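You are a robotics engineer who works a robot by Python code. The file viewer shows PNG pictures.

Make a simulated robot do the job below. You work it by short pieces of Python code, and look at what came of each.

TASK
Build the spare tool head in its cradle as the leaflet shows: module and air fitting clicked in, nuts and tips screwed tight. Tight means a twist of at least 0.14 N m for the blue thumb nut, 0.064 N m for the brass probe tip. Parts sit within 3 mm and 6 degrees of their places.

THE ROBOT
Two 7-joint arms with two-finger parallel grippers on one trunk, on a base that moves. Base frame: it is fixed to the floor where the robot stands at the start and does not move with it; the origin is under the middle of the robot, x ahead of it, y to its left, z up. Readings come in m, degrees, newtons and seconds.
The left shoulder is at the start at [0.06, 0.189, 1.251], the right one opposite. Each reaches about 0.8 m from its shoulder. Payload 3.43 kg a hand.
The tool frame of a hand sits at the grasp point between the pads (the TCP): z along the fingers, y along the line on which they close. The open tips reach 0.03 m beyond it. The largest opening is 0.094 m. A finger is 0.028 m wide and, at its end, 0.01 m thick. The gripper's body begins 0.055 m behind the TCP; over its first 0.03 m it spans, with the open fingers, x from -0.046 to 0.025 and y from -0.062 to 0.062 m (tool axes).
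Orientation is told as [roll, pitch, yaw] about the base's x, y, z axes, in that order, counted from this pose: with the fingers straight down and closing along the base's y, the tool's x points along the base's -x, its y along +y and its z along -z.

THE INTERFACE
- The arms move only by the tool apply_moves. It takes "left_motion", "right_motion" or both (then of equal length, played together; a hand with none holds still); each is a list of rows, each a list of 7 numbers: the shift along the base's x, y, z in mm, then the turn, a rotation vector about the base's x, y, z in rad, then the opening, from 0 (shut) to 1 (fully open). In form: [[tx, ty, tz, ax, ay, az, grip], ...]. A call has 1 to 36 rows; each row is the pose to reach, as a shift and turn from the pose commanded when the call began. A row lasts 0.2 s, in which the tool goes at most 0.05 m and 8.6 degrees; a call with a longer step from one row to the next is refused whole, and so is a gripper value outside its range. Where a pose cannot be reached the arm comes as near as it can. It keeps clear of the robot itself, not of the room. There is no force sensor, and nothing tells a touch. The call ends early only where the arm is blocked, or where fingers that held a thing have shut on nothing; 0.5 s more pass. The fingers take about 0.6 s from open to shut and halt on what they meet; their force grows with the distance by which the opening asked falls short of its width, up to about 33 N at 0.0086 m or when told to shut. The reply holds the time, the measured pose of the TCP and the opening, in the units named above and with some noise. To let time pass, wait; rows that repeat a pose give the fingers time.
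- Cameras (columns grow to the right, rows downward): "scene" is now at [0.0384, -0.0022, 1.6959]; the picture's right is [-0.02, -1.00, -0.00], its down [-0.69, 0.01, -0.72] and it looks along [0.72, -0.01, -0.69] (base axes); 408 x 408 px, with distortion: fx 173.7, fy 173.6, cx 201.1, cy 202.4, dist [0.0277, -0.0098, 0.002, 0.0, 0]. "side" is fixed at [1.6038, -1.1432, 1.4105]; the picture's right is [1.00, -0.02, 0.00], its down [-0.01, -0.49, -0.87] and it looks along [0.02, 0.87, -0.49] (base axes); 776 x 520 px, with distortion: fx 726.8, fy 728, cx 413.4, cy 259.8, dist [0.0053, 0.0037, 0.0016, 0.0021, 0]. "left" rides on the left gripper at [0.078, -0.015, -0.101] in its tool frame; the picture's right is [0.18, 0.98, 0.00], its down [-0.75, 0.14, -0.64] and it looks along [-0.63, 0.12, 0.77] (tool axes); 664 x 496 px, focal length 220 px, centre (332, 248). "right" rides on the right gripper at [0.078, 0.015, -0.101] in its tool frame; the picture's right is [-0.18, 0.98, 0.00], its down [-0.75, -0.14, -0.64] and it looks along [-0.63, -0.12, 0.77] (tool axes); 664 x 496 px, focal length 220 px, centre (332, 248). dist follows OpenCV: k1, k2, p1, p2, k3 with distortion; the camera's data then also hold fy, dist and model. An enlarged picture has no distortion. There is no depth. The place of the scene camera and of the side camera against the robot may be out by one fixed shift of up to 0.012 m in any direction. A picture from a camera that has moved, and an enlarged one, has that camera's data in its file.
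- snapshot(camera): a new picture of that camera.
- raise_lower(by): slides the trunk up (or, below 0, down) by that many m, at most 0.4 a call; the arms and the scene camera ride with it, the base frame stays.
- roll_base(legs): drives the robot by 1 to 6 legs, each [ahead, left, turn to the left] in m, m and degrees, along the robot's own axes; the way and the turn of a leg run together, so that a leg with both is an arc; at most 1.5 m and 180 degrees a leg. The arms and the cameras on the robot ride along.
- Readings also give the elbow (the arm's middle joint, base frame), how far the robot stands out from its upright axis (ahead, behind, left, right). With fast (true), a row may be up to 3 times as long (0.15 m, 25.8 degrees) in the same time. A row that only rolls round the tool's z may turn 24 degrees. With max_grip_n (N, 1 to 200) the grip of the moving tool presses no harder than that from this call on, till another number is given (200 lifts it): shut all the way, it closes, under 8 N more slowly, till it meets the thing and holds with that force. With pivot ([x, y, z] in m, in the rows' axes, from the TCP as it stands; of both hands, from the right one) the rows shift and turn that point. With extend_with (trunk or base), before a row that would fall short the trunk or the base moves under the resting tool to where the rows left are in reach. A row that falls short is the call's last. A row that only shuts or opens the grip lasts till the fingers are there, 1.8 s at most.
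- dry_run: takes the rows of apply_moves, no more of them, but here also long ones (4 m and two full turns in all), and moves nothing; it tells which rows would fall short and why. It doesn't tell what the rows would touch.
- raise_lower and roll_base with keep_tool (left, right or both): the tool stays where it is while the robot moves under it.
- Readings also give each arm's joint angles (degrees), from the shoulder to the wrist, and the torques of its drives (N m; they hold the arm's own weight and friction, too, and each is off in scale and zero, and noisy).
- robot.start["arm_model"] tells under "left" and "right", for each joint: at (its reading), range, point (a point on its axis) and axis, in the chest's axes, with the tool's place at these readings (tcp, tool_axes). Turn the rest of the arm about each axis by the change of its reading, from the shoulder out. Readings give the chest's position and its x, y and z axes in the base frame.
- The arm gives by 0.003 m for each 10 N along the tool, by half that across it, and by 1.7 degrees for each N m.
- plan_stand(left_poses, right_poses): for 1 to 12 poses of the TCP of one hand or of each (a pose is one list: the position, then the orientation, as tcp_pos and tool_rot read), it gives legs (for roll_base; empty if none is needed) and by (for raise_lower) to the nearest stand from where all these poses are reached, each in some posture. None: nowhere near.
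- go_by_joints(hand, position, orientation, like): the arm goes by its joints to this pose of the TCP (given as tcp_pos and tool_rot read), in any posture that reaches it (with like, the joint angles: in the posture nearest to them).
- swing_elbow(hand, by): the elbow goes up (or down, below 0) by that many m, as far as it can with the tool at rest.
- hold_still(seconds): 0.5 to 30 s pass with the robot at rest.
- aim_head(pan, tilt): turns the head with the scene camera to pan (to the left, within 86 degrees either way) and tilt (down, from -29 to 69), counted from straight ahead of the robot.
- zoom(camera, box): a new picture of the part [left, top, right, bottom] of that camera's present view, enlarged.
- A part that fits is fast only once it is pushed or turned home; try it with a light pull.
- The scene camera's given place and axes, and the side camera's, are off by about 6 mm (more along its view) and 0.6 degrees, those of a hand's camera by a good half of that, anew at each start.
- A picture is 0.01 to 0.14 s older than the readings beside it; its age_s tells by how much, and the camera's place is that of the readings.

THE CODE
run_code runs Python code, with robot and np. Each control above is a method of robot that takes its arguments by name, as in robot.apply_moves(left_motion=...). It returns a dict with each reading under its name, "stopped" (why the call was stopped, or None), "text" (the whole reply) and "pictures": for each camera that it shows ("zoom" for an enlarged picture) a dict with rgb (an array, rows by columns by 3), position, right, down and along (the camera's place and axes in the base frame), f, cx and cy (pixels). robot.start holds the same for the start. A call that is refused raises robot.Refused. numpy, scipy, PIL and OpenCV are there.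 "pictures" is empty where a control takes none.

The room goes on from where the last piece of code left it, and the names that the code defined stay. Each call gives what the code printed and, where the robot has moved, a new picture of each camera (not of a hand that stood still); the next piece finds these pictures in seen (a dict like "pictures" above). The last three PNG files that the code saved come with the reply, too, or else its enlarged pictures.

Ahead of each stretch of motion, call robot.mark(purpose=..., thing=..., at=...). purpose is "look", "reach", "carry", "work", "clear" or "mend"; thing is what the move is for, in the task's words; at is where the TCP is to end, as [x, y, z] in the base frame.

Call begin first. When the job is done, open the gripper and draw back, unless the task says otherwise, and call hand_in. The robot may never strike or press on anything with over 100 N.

Request:
begin()

```text
The code runs in /workdir/runs/start0.
time_s: 0.0
left_tcp_pos: [0.4535, 0.1513, 1.0897]
left_tool_rot: [0.0, 0.1, 0.0]
left_grip_width: 0.0941
left_joint angles: [-5.5, 25.7, 16.0, 100.7, 0.0, 37.5, 5.5]
left_joint torques: [0.11, -13.25, -9.27, -2.29, 0.01, 0.06, -0.05]
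left_elbow: [0.261, 0.167, 1.4882]
right_tcp_pos: [0.423, -0.2209, 1.0758]
right_tool_rot: [0.0, 0.1, 0.0]
right_grip_width: 0.0943
right_joint angles: [5.1, 22.6, 18.2, 107.6, 0.0, 31.5, -5.1]
right_joint torques: [0.53, -9.05, -9.6, -1.52, -0.1, 0.05, 0.02]
right_elbow: [0.2495, -0.2075, 1.4971]
trunk travel left (down, up): [-0.823, 0.167]
robot x, y, heading: [0.0035, -0.0018, -0.2]
stands out: [0.499, 0.23, 0.26, 0.283]
chest position: [0.0024, 0.0002, 1.2496]
chest axes: [[1.0, 0.0, -0.0018], [0.0, 1.0, 0.0002], [0.0018, -0.0002, 1.0]]
head pan, tilt: [-1.1, 43.5]
at 0 s; pictures: scene, right, left, side
```

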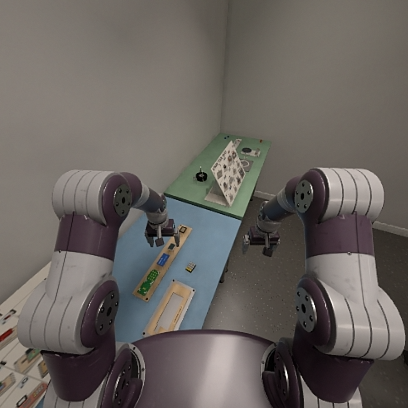

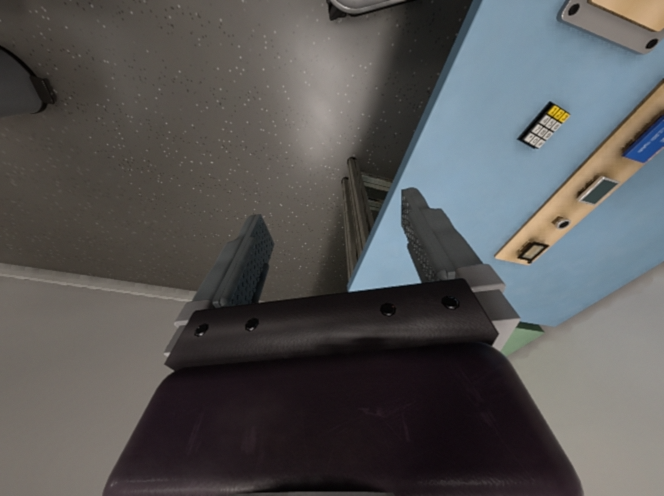

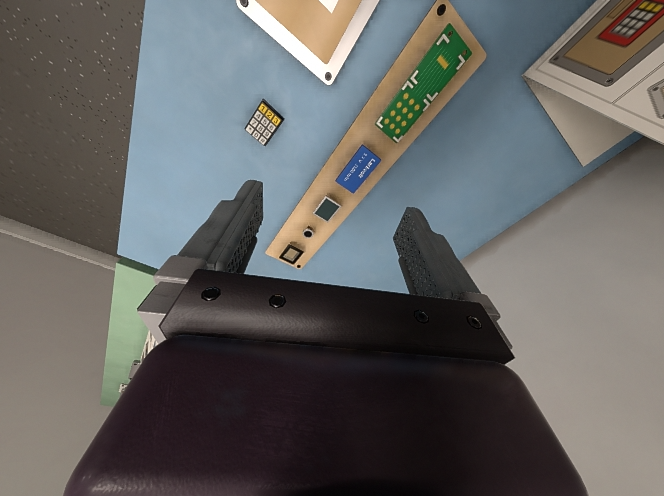

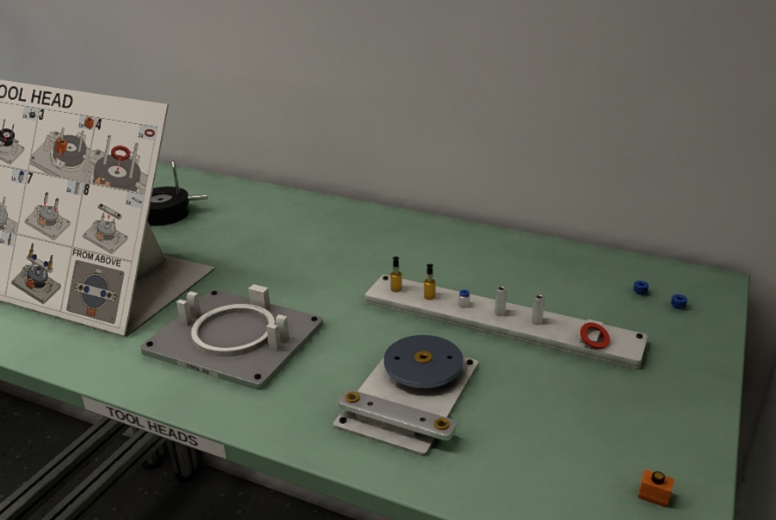

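```python
from PIL import Image
import cv2, json
def save(p,name,scale=1):
    im=Image.fromarray(p['rgb'])
    if scale!=1: im=im.resize((int(im.width*scale),int(im.height*scale)),Image.LANCZOS)
    im.save(name)
print(robot.start.keys())
for k,v in robot.start['pictures'].items():
    print(k,{a:b for a,b in v.items() if a!='rgb'})
print(json.dumps(robot.start['arm_model'],default=lambda x:np.array(x).tolist()))
r=robot.zoom(camera='side',box=[0,70,200,340])
print(r['text'])
r=robot.zoom(camera='scene',box=[160,120,280,240])
print(r['text'])
```

```text
dict_keys(['stopped', 'text', 'time_s', 'left_tcp_pos', 'left_tool_rot', 'left_grip_width', 'left_joint angles', 'left_joint torques', 'left_elbow', 'right_tcp_pos', 'right_tool_rot', 'right_grip_width', 'right_joint angles', 'right_joint torques', 'right_elbow', 'trunk travel left (down, up)', 'robot x, y, heading', 'stands out', 'chest position', 'chest axes', 'head pan, tilt', 'pictures', 'arm_model'])
scene {'position': array([ 0.0384, -0.0022,  1.6959]), 'right': array([-1.920e-02, -9.998e-01, -2.000e-04]), 'down': array([-0.6893,  0.0134, -0.7244]), 'along': array([ 0.7242, -0.0138, -0.6894]), 'f': 173.7, 'cx': 201.1, 'cy': 202.4, 'fy': 173.6, 'dist': array([ 0.0277, -0.0098,  0.002 ,  0.    ,  0.    ]), 'model': 'radial', 'age_s': 0.043}
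right {'position': array([ 0.3456, -0.2068,  1.1769]), 'right': array([ 1.852e-01,  9.827e-01, -4.000e-04]), 'down': array([ 0.7525, -0.1415,  0.6431]), 'along': array([ 0.632 , -0.1194, -0.7657]), 'f': 220.0, 'cx': 332.0, 'cy': 248.0, 'age_s': 0.034}
left {'position': array([0.3749, 0.1368, 1.1904]), 'right': array([-1.826e-01,  9.832e-01,  3.000e-04]), 'down': array([0.7539, 0.1398, 0.6419]), 'along': array([ 0.6311,  0.1175, -0.7668]), 'f': 220.0, 'cx': 332.0, 'cy': 248.0, 'age_s': 0.051}
side {'position': array([ 1.6038, -1.1432,  1.4105]), 'right': array([ 0.9998, -0.0195,  0.    ]), 'down': array([-0.0096, -0.4941, -0.8693]), 'along': array([ 0.0169,  0.8692, -0.4942]), 'f': 726.8, 'cx': 413.4, 'cy': 259.8, 'fy': 728.0, 'dist': array([0.0053, 0.0037, 0.0016, 0.0021, 0.    ]), 'model': 'radial', 'age_s': 0.093}
{"left": {"at": [-5.54, 25.72, 16.01, 100.73, -0.01, 37.49, 5.55], "range": [[-129.0, 129.0], [-18.0, 155.0], [-26.0, 95.0], [2.0, 147.0], [-164.0, 164.0], [-115.0, 55.0], [-172.0, 172.0]], "point": [[0.058, 0.1891, -0.0995], [0.0578, 0.1891, 0.0005], [0.1261, 0.1825, 0.1436], [0.2569, 0.1698, 0.2392], [0.3368, 0.162, 0.1919], [0.4486, 0.1512, 0.0462], [0.4488, 0.1512, -0.0238]], "axis": [[-0.0018, 0.0002, 1.0], [0.0965, 0.9953, 0.0], [0.0965, 0.9953, 0.0], [0.0965, 0.9953, 0.0], [-0.6078, 0.059, 0.7919], [0.0967, 0.9953, 0.0001], [-0.0024, 0.0001, 1.0]], "slides": [false, false, false, false, false, false, false], "tcp": [0.4491, 0.1511, -0.1588], "tool_axes": [[-1.0, 0.0001, -0.0024], [0.0001, 1.0, -0.0001], [0.0024, -0.0001, -1.0]]}, "right": {"at": [5.08, 22.62, 18.19, 107.6, -0.02, 31.55, -5.06], "range": [[-129.0, 129.0], [-18.0, 155.0], [-26.0, 95.0], [2.0, 147.0], [-164.0, 164.0], [-115.0, 55.0], [-172.0, 172.0]], "point": [[0.058, -0.1886, -0.0995],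 [0.0578, -0.1886, 0.0005], [0.1184, -0.1939, 0.1472], [0.2477, -0.2054, 0.2449], [0.3224, -0.2121, 0.1895], [0.4186, -0.2206, 0.033], [0.4188, -0.2207, -0.037]], "axis": [[0.0018, -0.0002, -1.0], [0.0885, 0.9961, 0.0], [0.0885, 0.9961, 0.0], [0.0885, 0.9961, 0.0], [0.5233, -0.0465, -0.8509], [0.0882, 0.9961, -0.0002], [0.0025, -0.0004, -1.0]], "slides": [false, false, false, false, false, false, false], "tcp": [0.4191, -0.2207, -0.172], "tool_axes": [[-1.0, 0.0001, -0.0025], [0.0001, 1.0, -0.0004], [0.0025, -0.0004, -1.0]]}}
1.92 times; it has an f, cx and cy of its own
3.41 times; it has an f, cx and cy of its own
at 0 s; pictures: 002_zoom.png, 003_zoom.png
```

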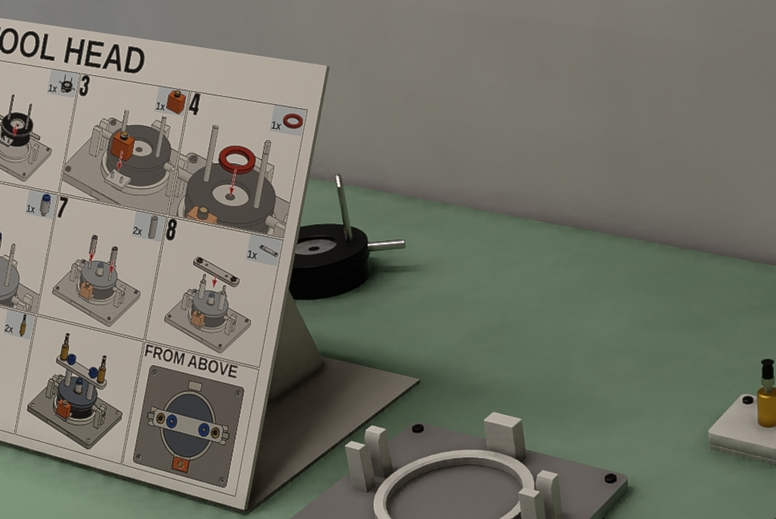

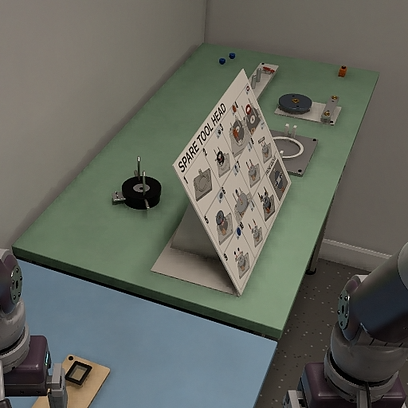

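```python
r=robot.zoom(camera='scene',box=[205,135,275,205]); save(r['pictures']['zoom'],'a.png',2.5)
r=robot.zoom(camera='side',box=[0,100,165,210]); save(r['pictures']['zoom'],'b.png',1.5)
r=robot.zoom(camera='side',box=[0,165,150,265]); save(r['pictures']['zoom'],'c.png',1.5)
```

```text
at 0 s; pictures: a.png, b.png, c.png
```

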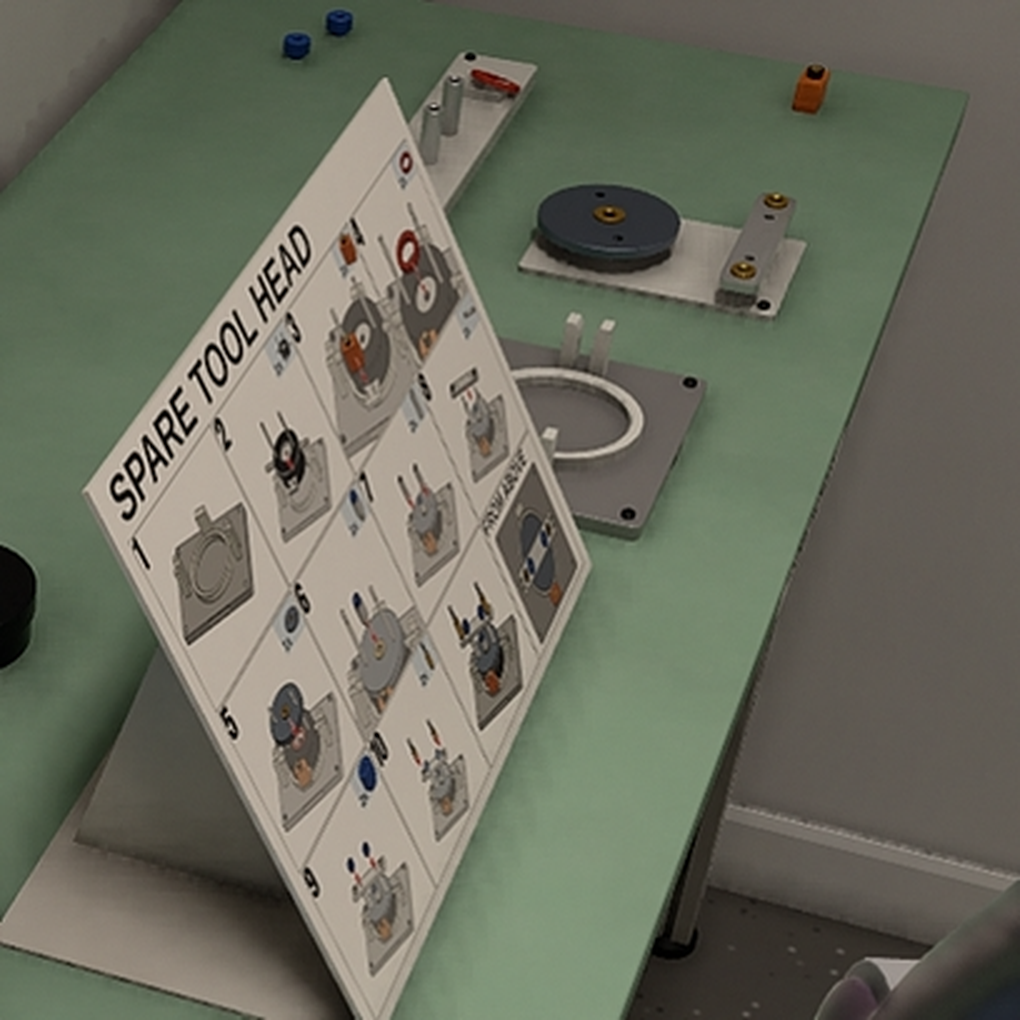

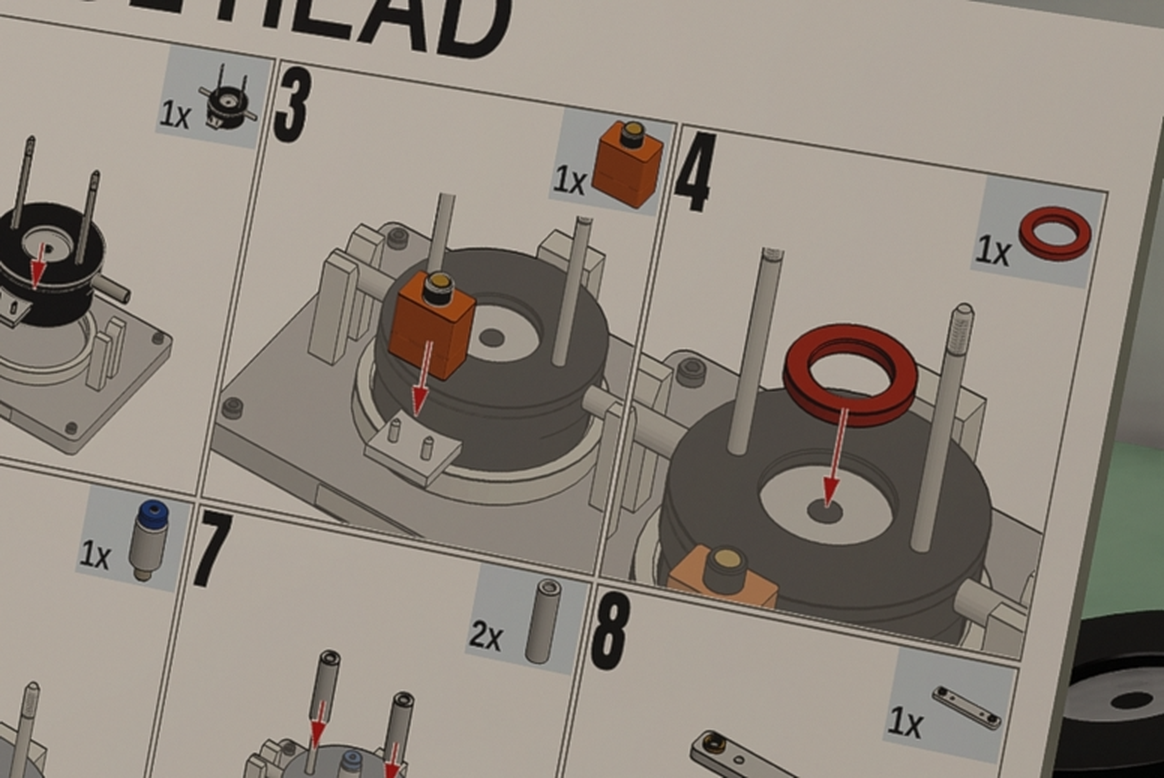

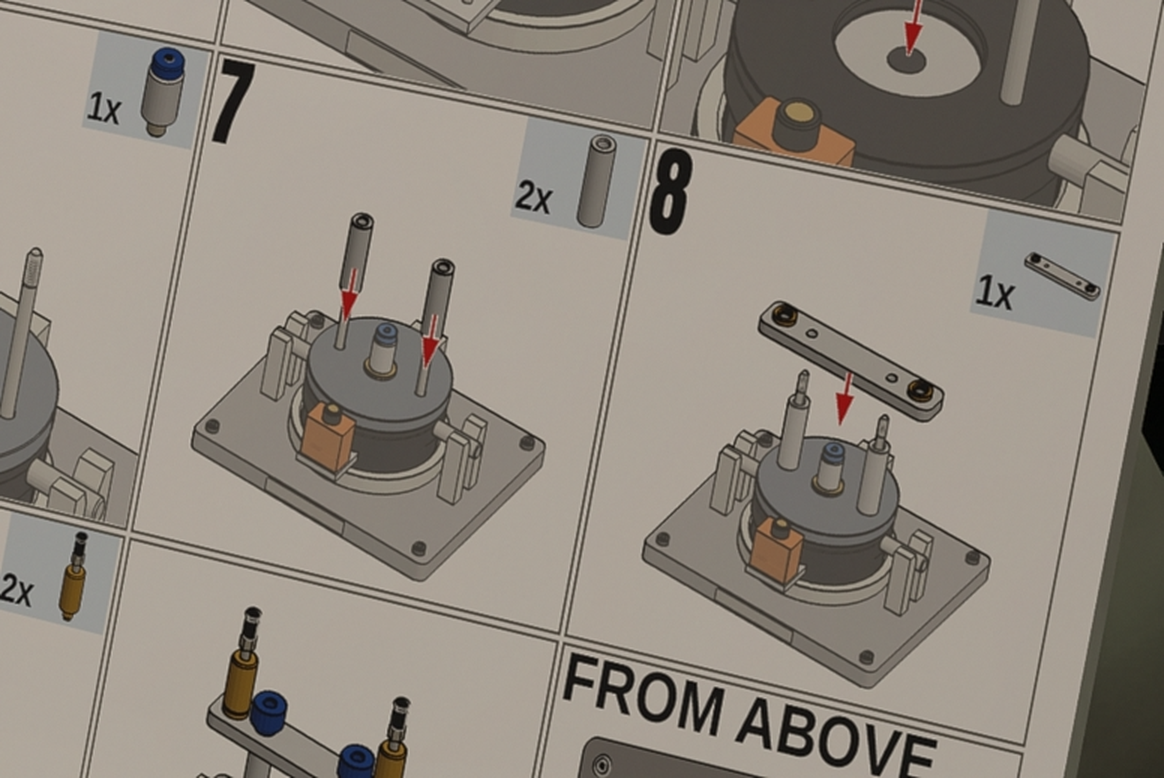

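```python
r=robot.zoom(camera='side',box=[0,235,140,330]); save(r['pictures']['zoom'],'a.png',1.5)
r=robot.zoom(camera='side',box=[130,265,330,395]); save(r['pictures']['zoom'],'b.png',1.5)
r=robot.zoom(camera='side',box=[320,320,500,455]); save(r['pictures']['zoom'],'c.png',1.5)
```

```text
at 0 s; pictures: a.png, b.png, c.png
```

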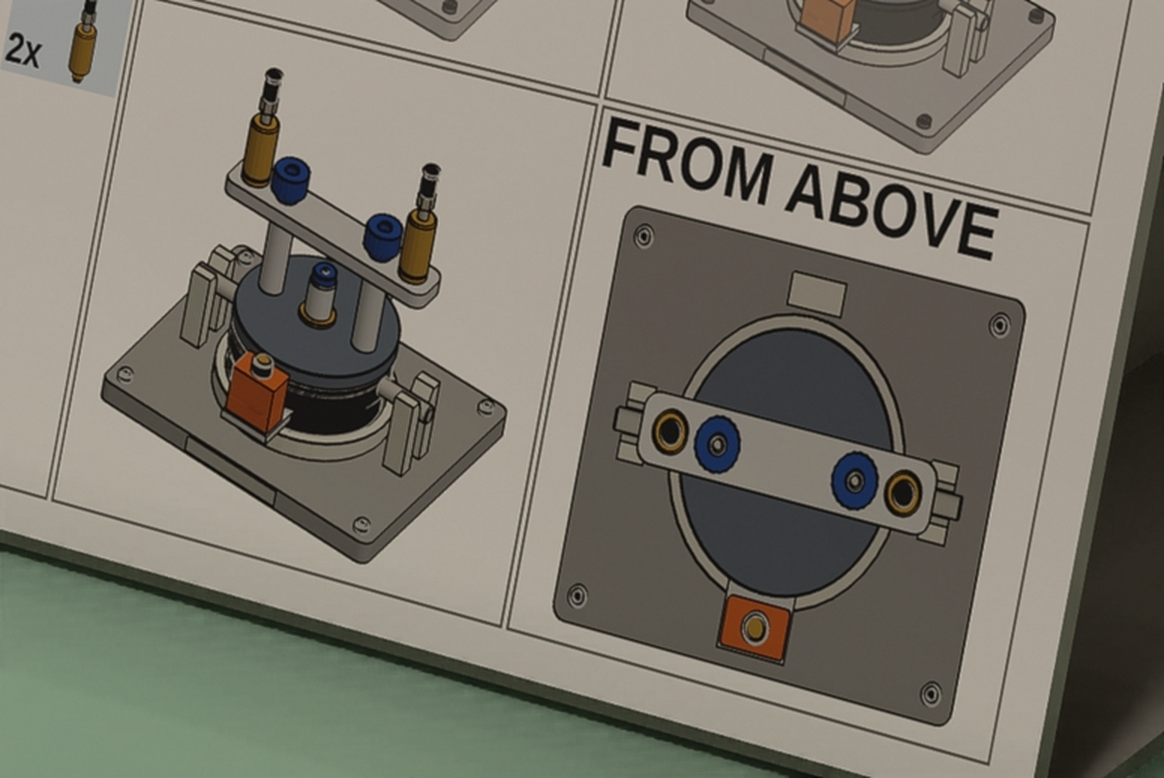

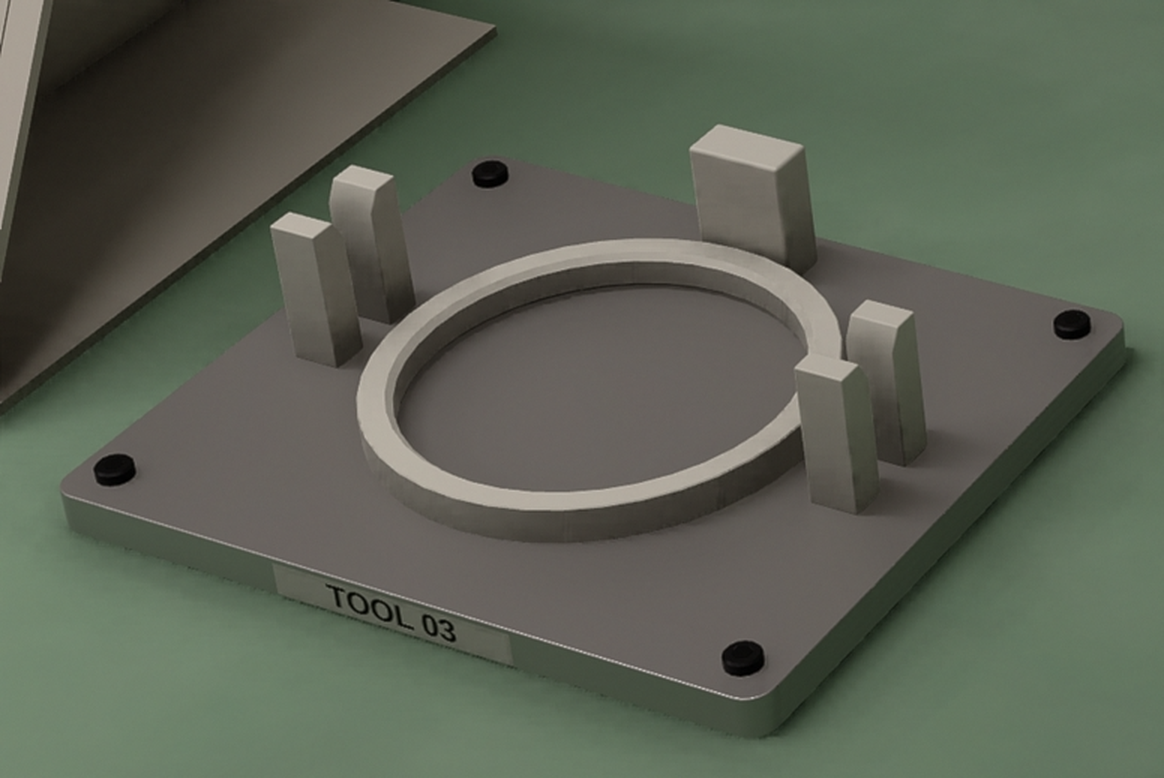

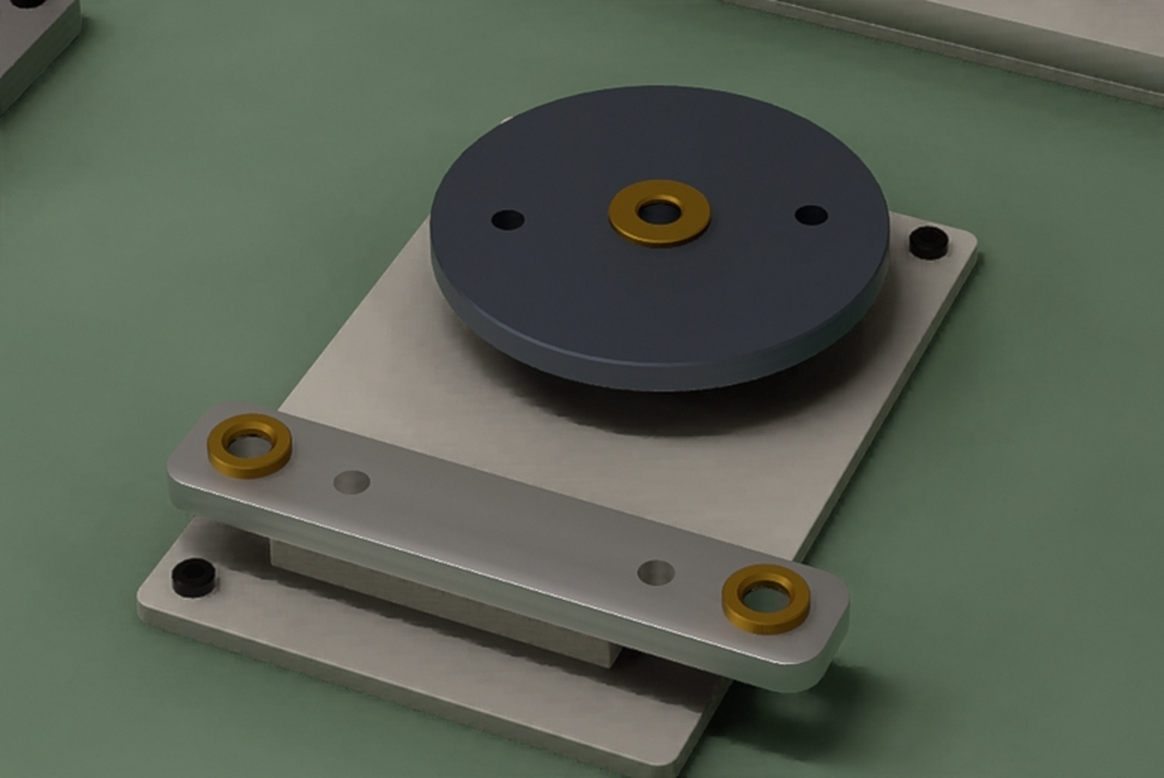

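```python
r=robot.zoom(camera='side',box=[360,235,500,330]); save(r['pictures']['zoom'],'a.png',1.5)
r=robot.zoom(camera='side',box=[480,260,700,375]); save(r['pictures']['zoom'],'b.png',1.5)
r=robot.zoom(camera='side',box=[600,440,720,520]); save(r['pictures']['zoom'],'c.png',1.5)
```

```text
at 0 s; pictures: a.png, b.png, c.png
```

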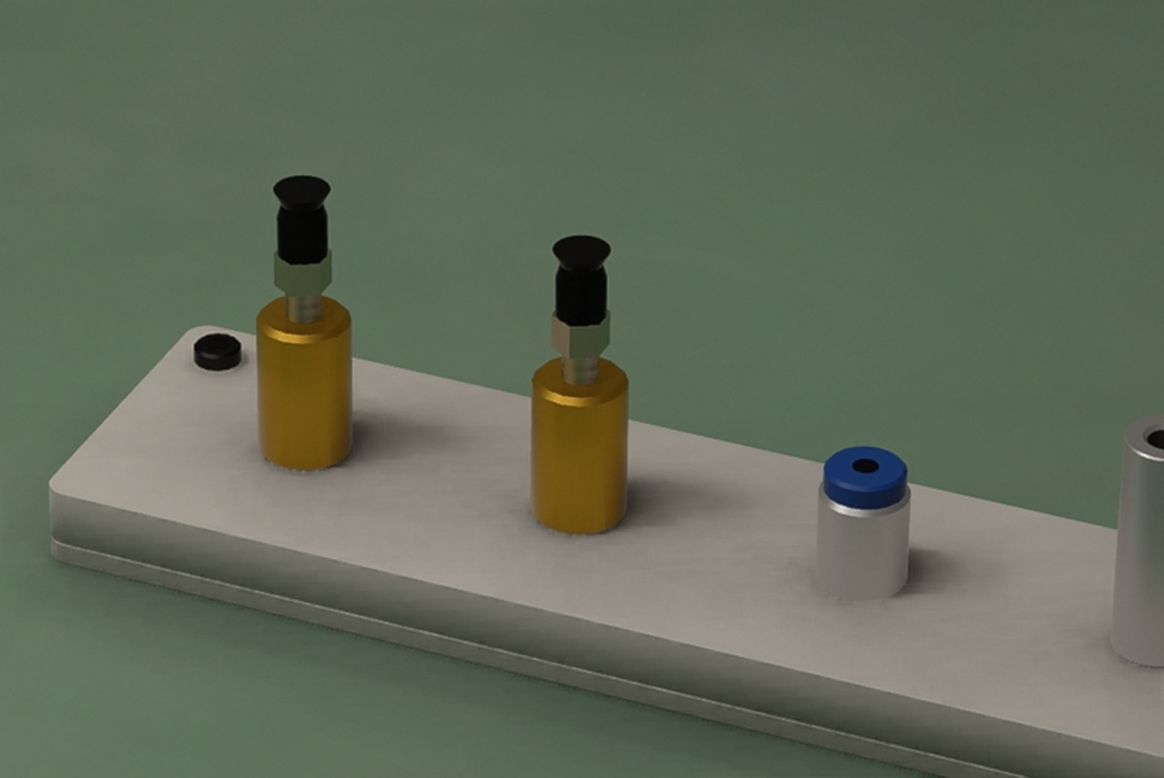

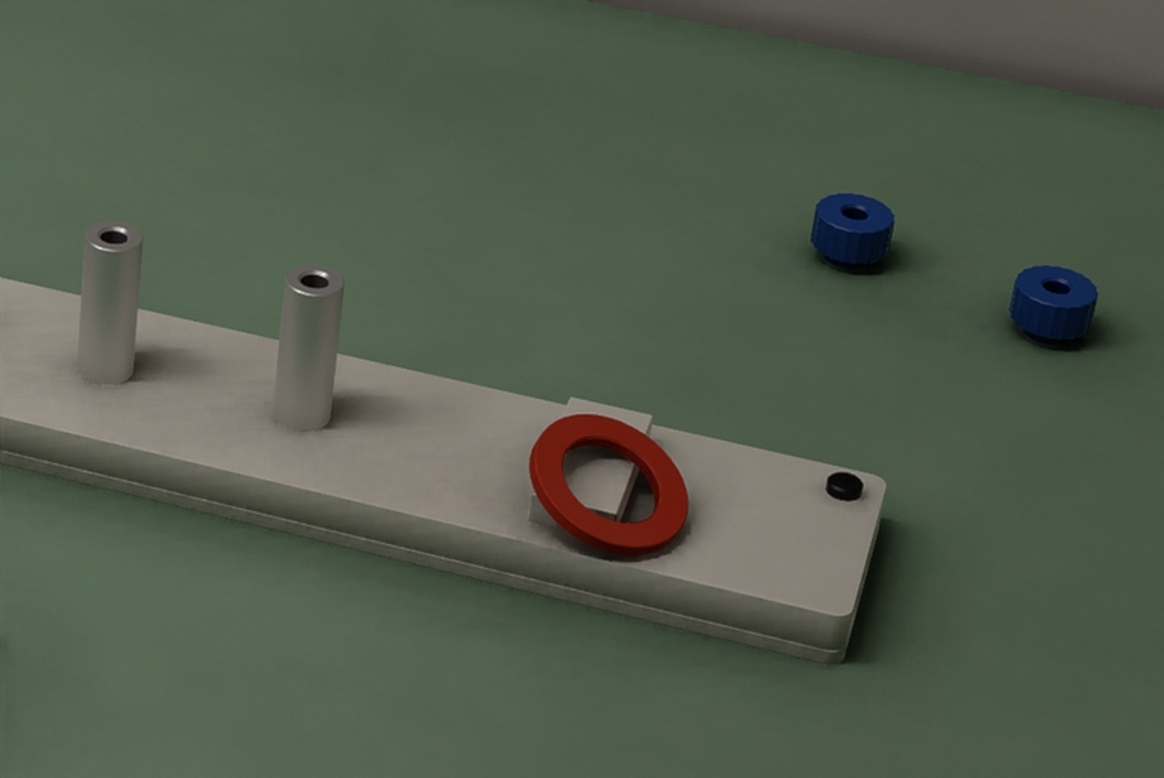

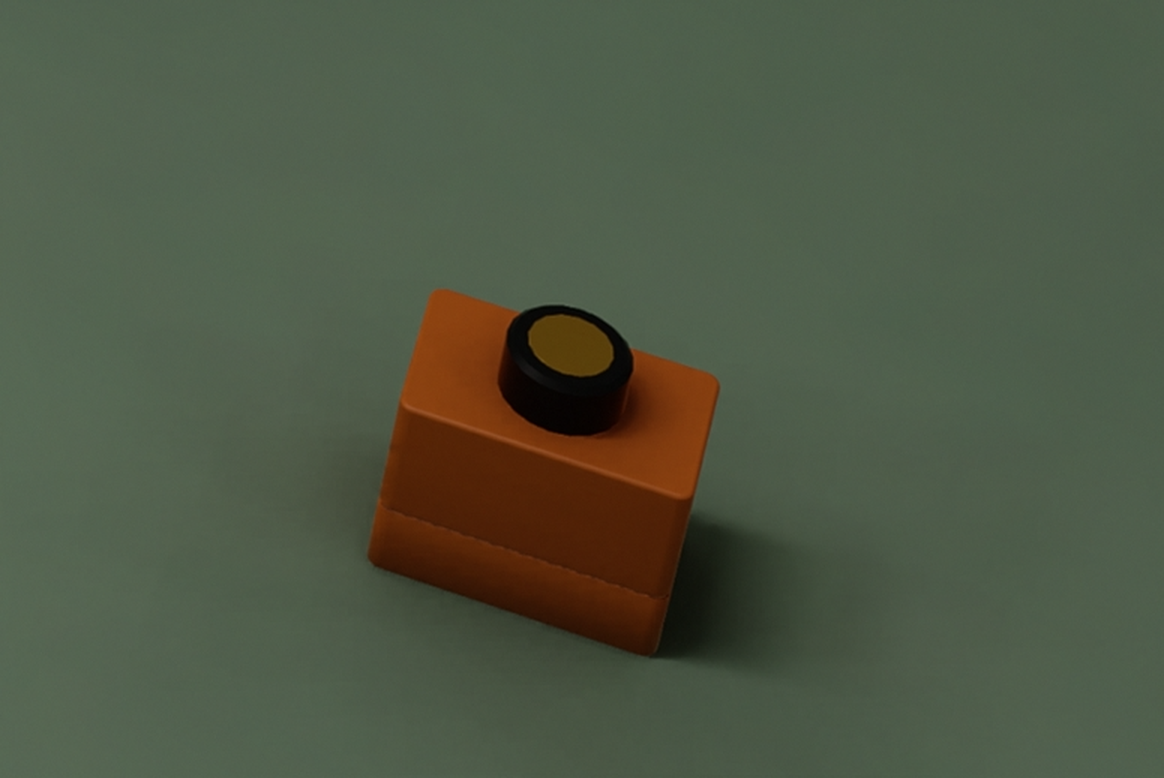

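```python
r=robot.zoom(camera='side',box=[120,150,240,230]); save(r['pictures']['zoom'],'a.png',1.5)
r=robot.zoom(camera='scene',box=[170,145,235,210]); save(r['pictures']['zoom'],'b.png',2.5)
r=robot.snapshot(camera='scene'); save(r['pictures']['scene'],'c.png',3)
```

```text
at 0 s; pictures: a.png, b.png, c.png
```

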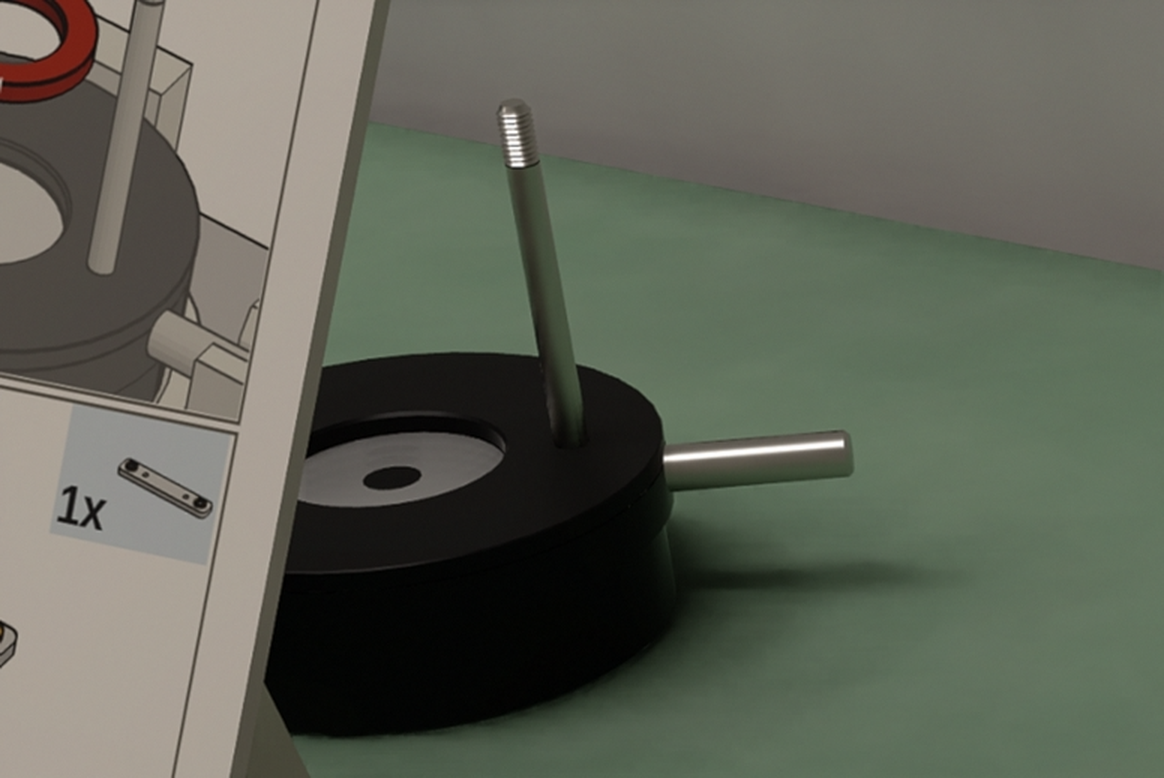

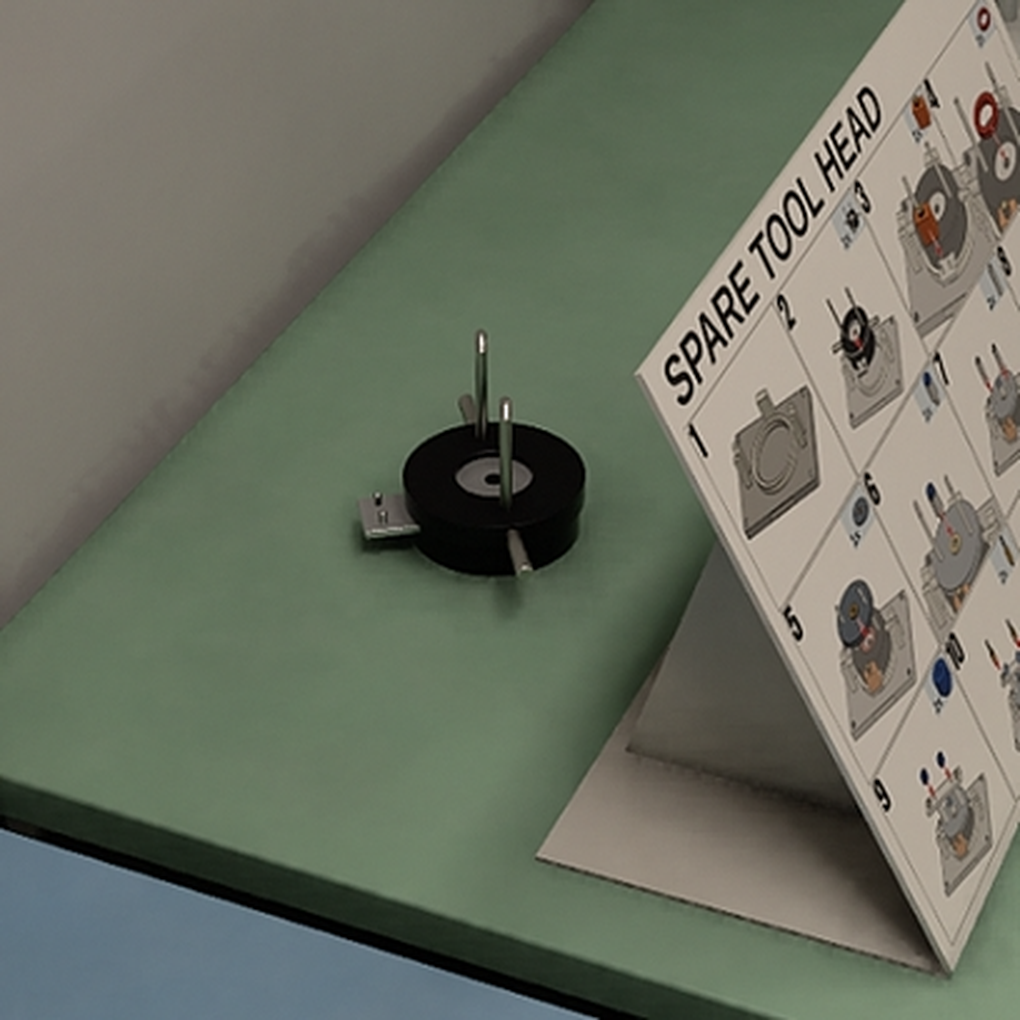

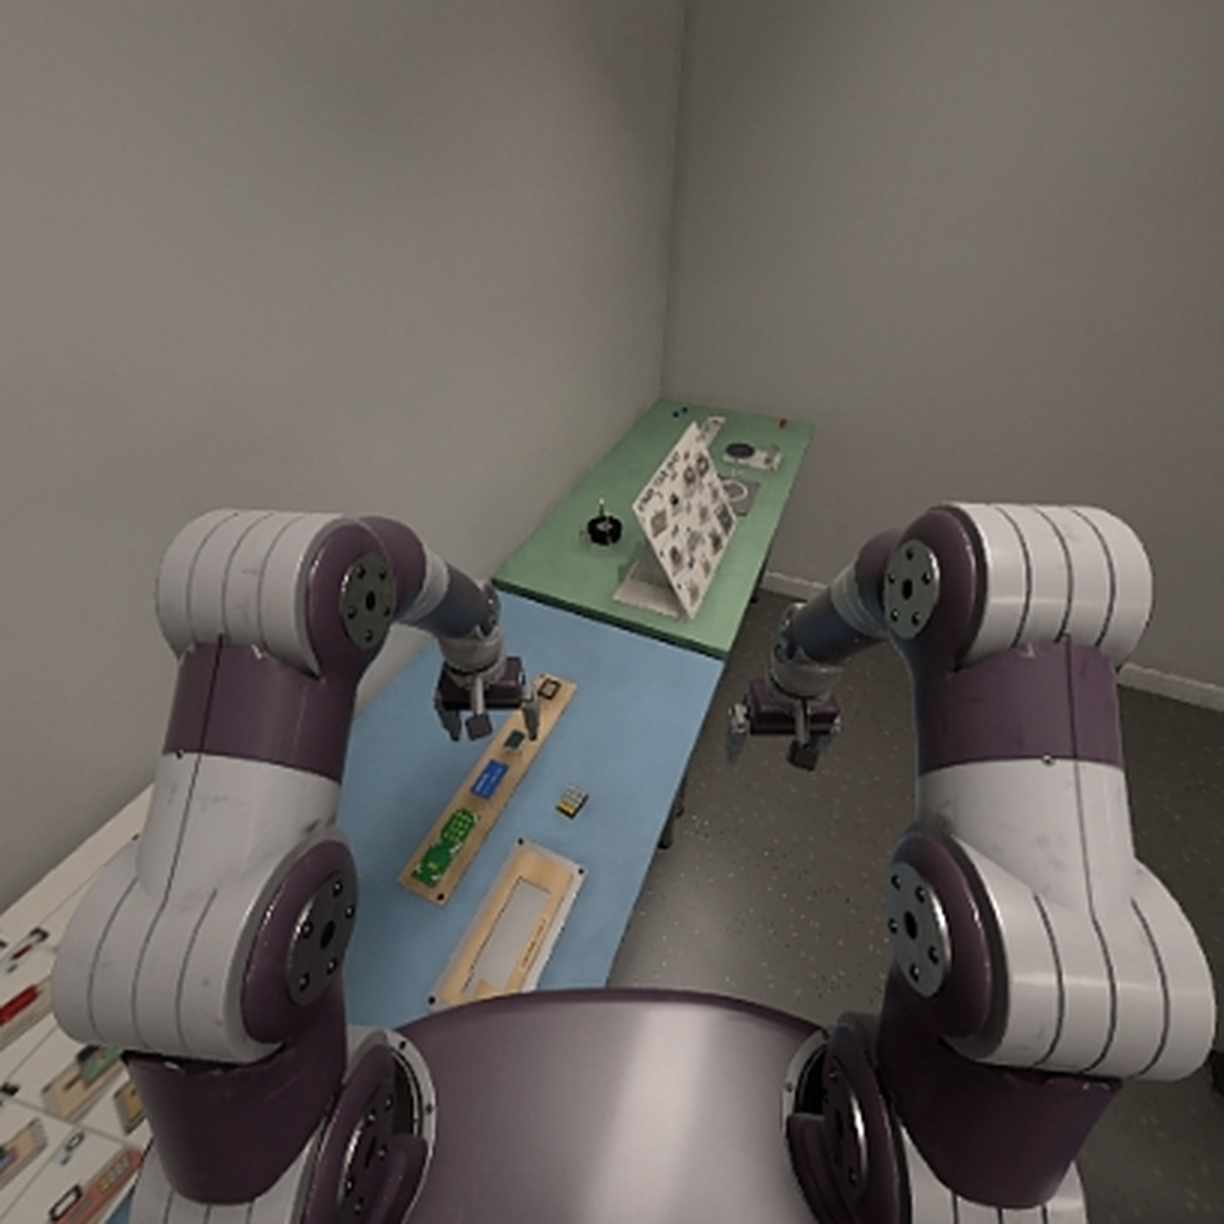

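```python
from scipy.spatial.transform import Rotation as Rot
from scipy.optimize import least_squares
np.set_printoptions(precision=4,suppress=True)
def ray(p,u,v):
    f=p['f']; fy=p.get('fy',f) or f
    if p.get('dist') is not None and np.any(np.array(p['dist'])!=0):
        K=np.array([[f,0,p['cx']],[0,fy,p['cy']],[0,0,1.]])
        x,y=cv2.undistortPoints(np.array([[[u,v]]],float),K,np.array(p['dist'],float))[0,0]
    else:
        x=(u-p['cx'])/f; y=(v-p['cy'])/fy
    d=np.array(p['along'])+x*np.array(p['right'])+y*np.array(p['down'])
    return np.array(p['position'],float),d/np.linalg.norm(d)
def onz(p,u,v,z):
    o,d=ray(p,u,v); return o+d*(z-o[2])/d[2]
def tri(rays):
    A=np.zeros((3,3));b=np.zeros(3)
    for o,d in rays:
        M=np.eye(3)-np.outer(d,d);A+=M;b+=M@o
    x=np.linalg.solve(A,b)
    return x,[float(np.linalg.norm(np.cross(x-o,d))) for o,d in rays]
def proj(p,X):
    X=np.atleast_2d(X)-np.array(p['position'])
    z=X@np.array(p['along']); x=X@np.array(p['right'])/z; y=X@np.array(p['down'])/z
    if p.get('dist') is not None:
        k1,k2,p1,p2,k3=p['dist']; r2=x*x+y*y; s=1+k1*r2+k2*r2**2+k3*r2**3
        x,y=x*s+2*p1*x*y+p2*(r2+2*x*x), y*s+p1*(r2+2*y*y)+2*p2*x*y
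    return np.c_[p['cx']+p['f']*x,p['cy']+(p.get('fy') or p['f'])*y]
def Z(cam,box):
    return robot.zoom(camera=cam,box=[float(b) for b in box])['pictures']['zoom']
sA=Z('scene',[205,135,275,205]); print({a:b for a,b in sA.items() if a!='rgb'},sA['rgb'].shape)
sB=Z('scene',[170,145,235,210])
dC=Z('side',[130,265,330,395]); print({a:b for a,b in dC.items() if a!='rgb'},dC['rgb'].shape)
dP=Z('side',[320,320,500,455])
dR=Z('side',[480,260,700,375])
dM=Z('side',[600,440,720,520])
dB=Z('side',[120,150,240,230])
dT=Z('side',[360,235,500,330])
S0=robot.start['pictures']['scene']; D0=robot.start['pictures']['side']
def rs(p,u,v,s): return ray(p,(u+.5)/s-.5,(v+.5)/s-.5)
pairs={'cover c':((sA,609,213),(dP,660,210)),'bar R':((sA,776,200),(dP,766,593)),'bar L':((sA,742,269),(dP,250,441)),
'cradle FR screw':((sA,690,381),(dC,743,652)),'cradle FL screw':((sA,628,512),(dC,114,465)),
'module':((sA,815,69),(dM,570,344)),'nut1':((sA,297,39),(dR,854,212)),'nut2':((sA,340,16),(dR,1056,286)),
'sp1':((sA,433,107),(dR,114,236)),'sp2':((sA,454,79),(dR,314,280)),'stud':((sB,482,331),(dB,513,101)),'bodyc':((sB,493,479),(dB,392,477))}
for k,(a,b) in pairs.items():
    print(k,*tri([rs(*a,2.5),rs(*b,1.5)]))
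```

```text
{'position': array([ 0.0384, -0.0022,  1.6959]), 'right': array([-0.0192, -0.9998, -0.0002]), 'down': array([-0.6893,  0.0134, -0.7244]), 'along': array([ 0.7242, -0.0138, -0.6894]), 'f': 1012.7, 'cx': -21.7, 'cy': 392.5, 'age_s': 0.043} (408, 408, 3)
{'position': array([ 1.6038, -1.1432,  1.4105]), 'right': array([ 0.9998, -0.0195,  0.    ]), 'down': array([-0.0096, -0.4941, -0.8693]), 'along': array([ 0.0169,  0.8692, -0.4942]), 'f': 2814.2, 'cx': 1098.9, 'cy': -11.2, 'age_s': 0.093} (519, 776, 3)
cover c [ 1.6255 -0.4763  0.8988] [0.005486862424321969, 0.005486862424322407]
bar R [ 1.6395 -0.5913  0.9012] [0.006975701302324315, 0.0069757013023242]
bar L [ 1.5473 -0.5458  0.8989] [0.00654070461965059, 0.006540704619650695]
cradle FR screw [ 1.435  -0.4884  0.8829] [0.006895594517569267, 0.00689559451756881]
cradle FL screw [ 1.2917 -0.4194  0.8804] [0.0062955683838759584, 0.006295568383875918]
module [ 1.8333 -0.6694  0.9066] [0.006659333448086053, 0.006659333448085925]
nut1 [ 1.9288 -0.3044  0.8887] [0.0036492113378936895, 0.0036492113378936296]
nut2 [ 1.968  -0.3424  0.8899] [0.0037127977444758016, 0.00371279774447552]
sp1 [ 1.7276 -0.3714  0.9257] [0.00348069128626542, 0.0034806912862657005]
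sp2 [ 1.7712 -0.3931  0.9265] [0.003687150060114394, 0.003687150060114386]
stud [ 1.2292 -0.0203  0.9616] [0.002916480756036888, 0.002916480756037136]
bodyc [ 1.1982 -0.025   0.8939] [0.003214568746072777, 0.003214568746072863]
at 0 s; pictures: 021_zoom.png, 022_zoom.png, 023_zoom.png
```

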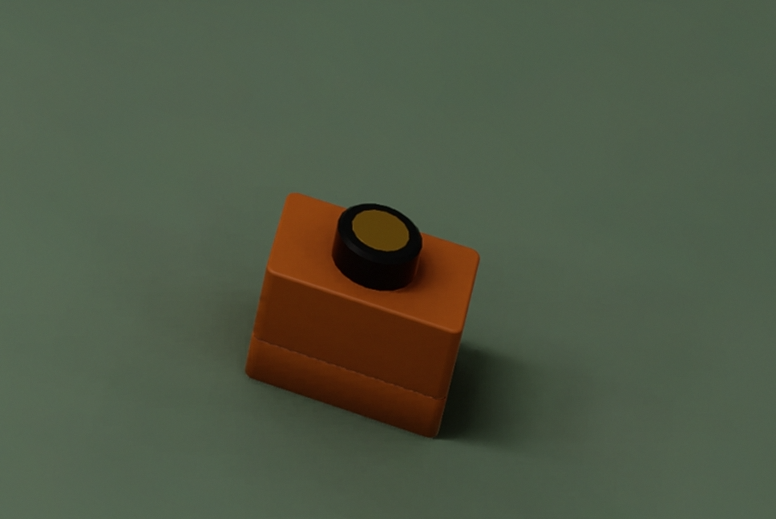

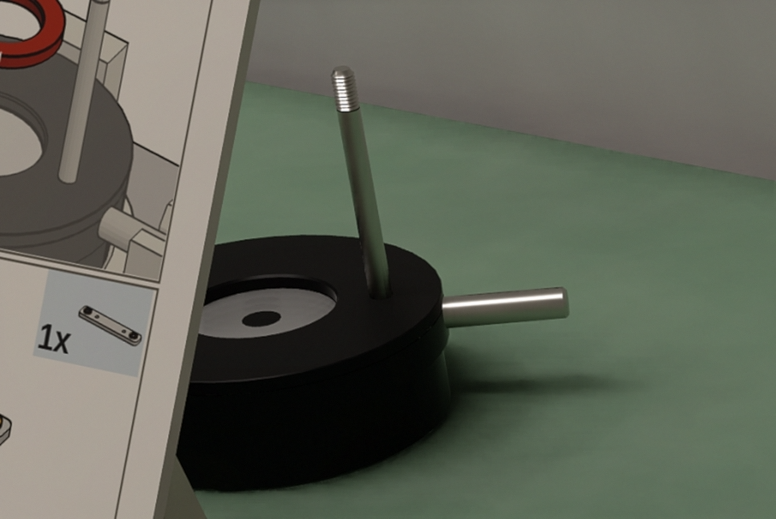

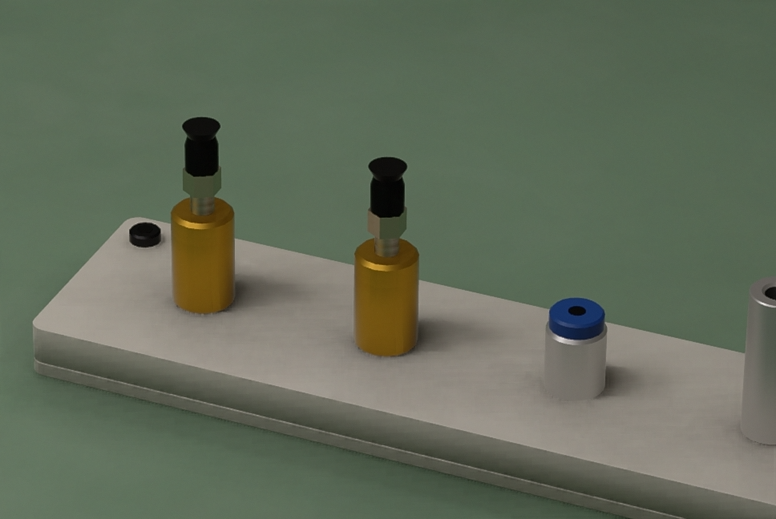

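```python
zt=0.868
for k,(u,v) in {'green near front':(726,652),'green near back':(492,578),'far front':(813,422),'far back':(661,400),'blue front':(612,985),'blue f2':(723,662)}.items():
    print(k,onz(S0,u/3,v/3,zt))
for k,(u,v) in {'wall a':(765,588),'wall b':(1224,715),'wall c':(1120,685),'foot':(755,600),'foot2':(667,845),'thing':(1218,1075)}.items():
    print(k,onz(S0,u/3,v/3,0))
for k,(u,v) in {'front a':(0,365),'front b':(420,515),'back r':(749,274),'back l':(165,161),'right':(735,515),'leaf bot R':(126,333),'leaf base back':(213,268)}.items():
    print(k,onz(D0,u,v,zt))
print('leaf top R',tri([rs(sA,385,78,2.5),ray(D0,167,104)]))
print('leaf bot L',onz(sB,948/2.5,972/2.5,zt),onz(sB,537/2.5,856/2.5,zt))
R0=robot.start['pictures']['right']
for k,(u,v) in {'bin':(50,95),'bin2':(0,50),'base':(335,15),'wall':(0,265),'wall2':(190,290),'leg':(352,160)}.items():
    print(k,onz(R0,u,v,0))
save(R0,'a.png',2)
```

```text
green near front [ 0.7661 -0.2749  0.868 ]
green near back [1.0172 0.2515 0.868 ]
far front [ 1.8755 -0.8027  0.868 ]
far back [ 2.0902 -0.2691  0.868 ]
blue front [ 0.1973 -0.0164  0.868 ]
blue f2 [ 0.7388 -0.2635  0.868 ]
wall a [ 1.9417 -0.8308  0.    ]
wall b [ 1.1842 -2.3964  0.    ]
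wall c [ 1.3313 -2.1058  0.    ]
foot [ 1.8564 -0.7621  0.    ]
foot2 [ 0.7214 -0.2173  0.    ]
thing [ 0.1622 -1.4865 -0.    ]
front a [ 1.1188 -0.4343  0.868 ]
front b [ 1.619 -0.67   0.868]
back r [ 2.1098 -0.2396  0.868 ]
back l [1.136  0.2179 0.868 ]
right [ 1.9122 -0.6745  0.868 ]
leaf bot R [ 1.2493 -0.3712  0.868 ]
leaf base back [ 1.3247 -0.2075  0.868 ]
leaf top R (array([ 1.3123, -0.254 ,  1.1302]), [0.0017582311475847123, 0.0017582311475844896])
leaf bot L [ 0.8601 -0.2151  0.868 ] [ 0.9369 -0.0414  0.868 ]
bin [ 0.2207 -1.4499  0.    ]
bin2 [ 0.0612 -1.4986  0.    ]
base [ 0.2135 -0.1711  0.    ]
wall [ 1.0212 -2.8609  0.    ]
wall2 [ 1.5471 -1.6365  0.    ]
leg [ 0.7458 -0.1763  0.    ]
at 0 s; pictures: a.png
```

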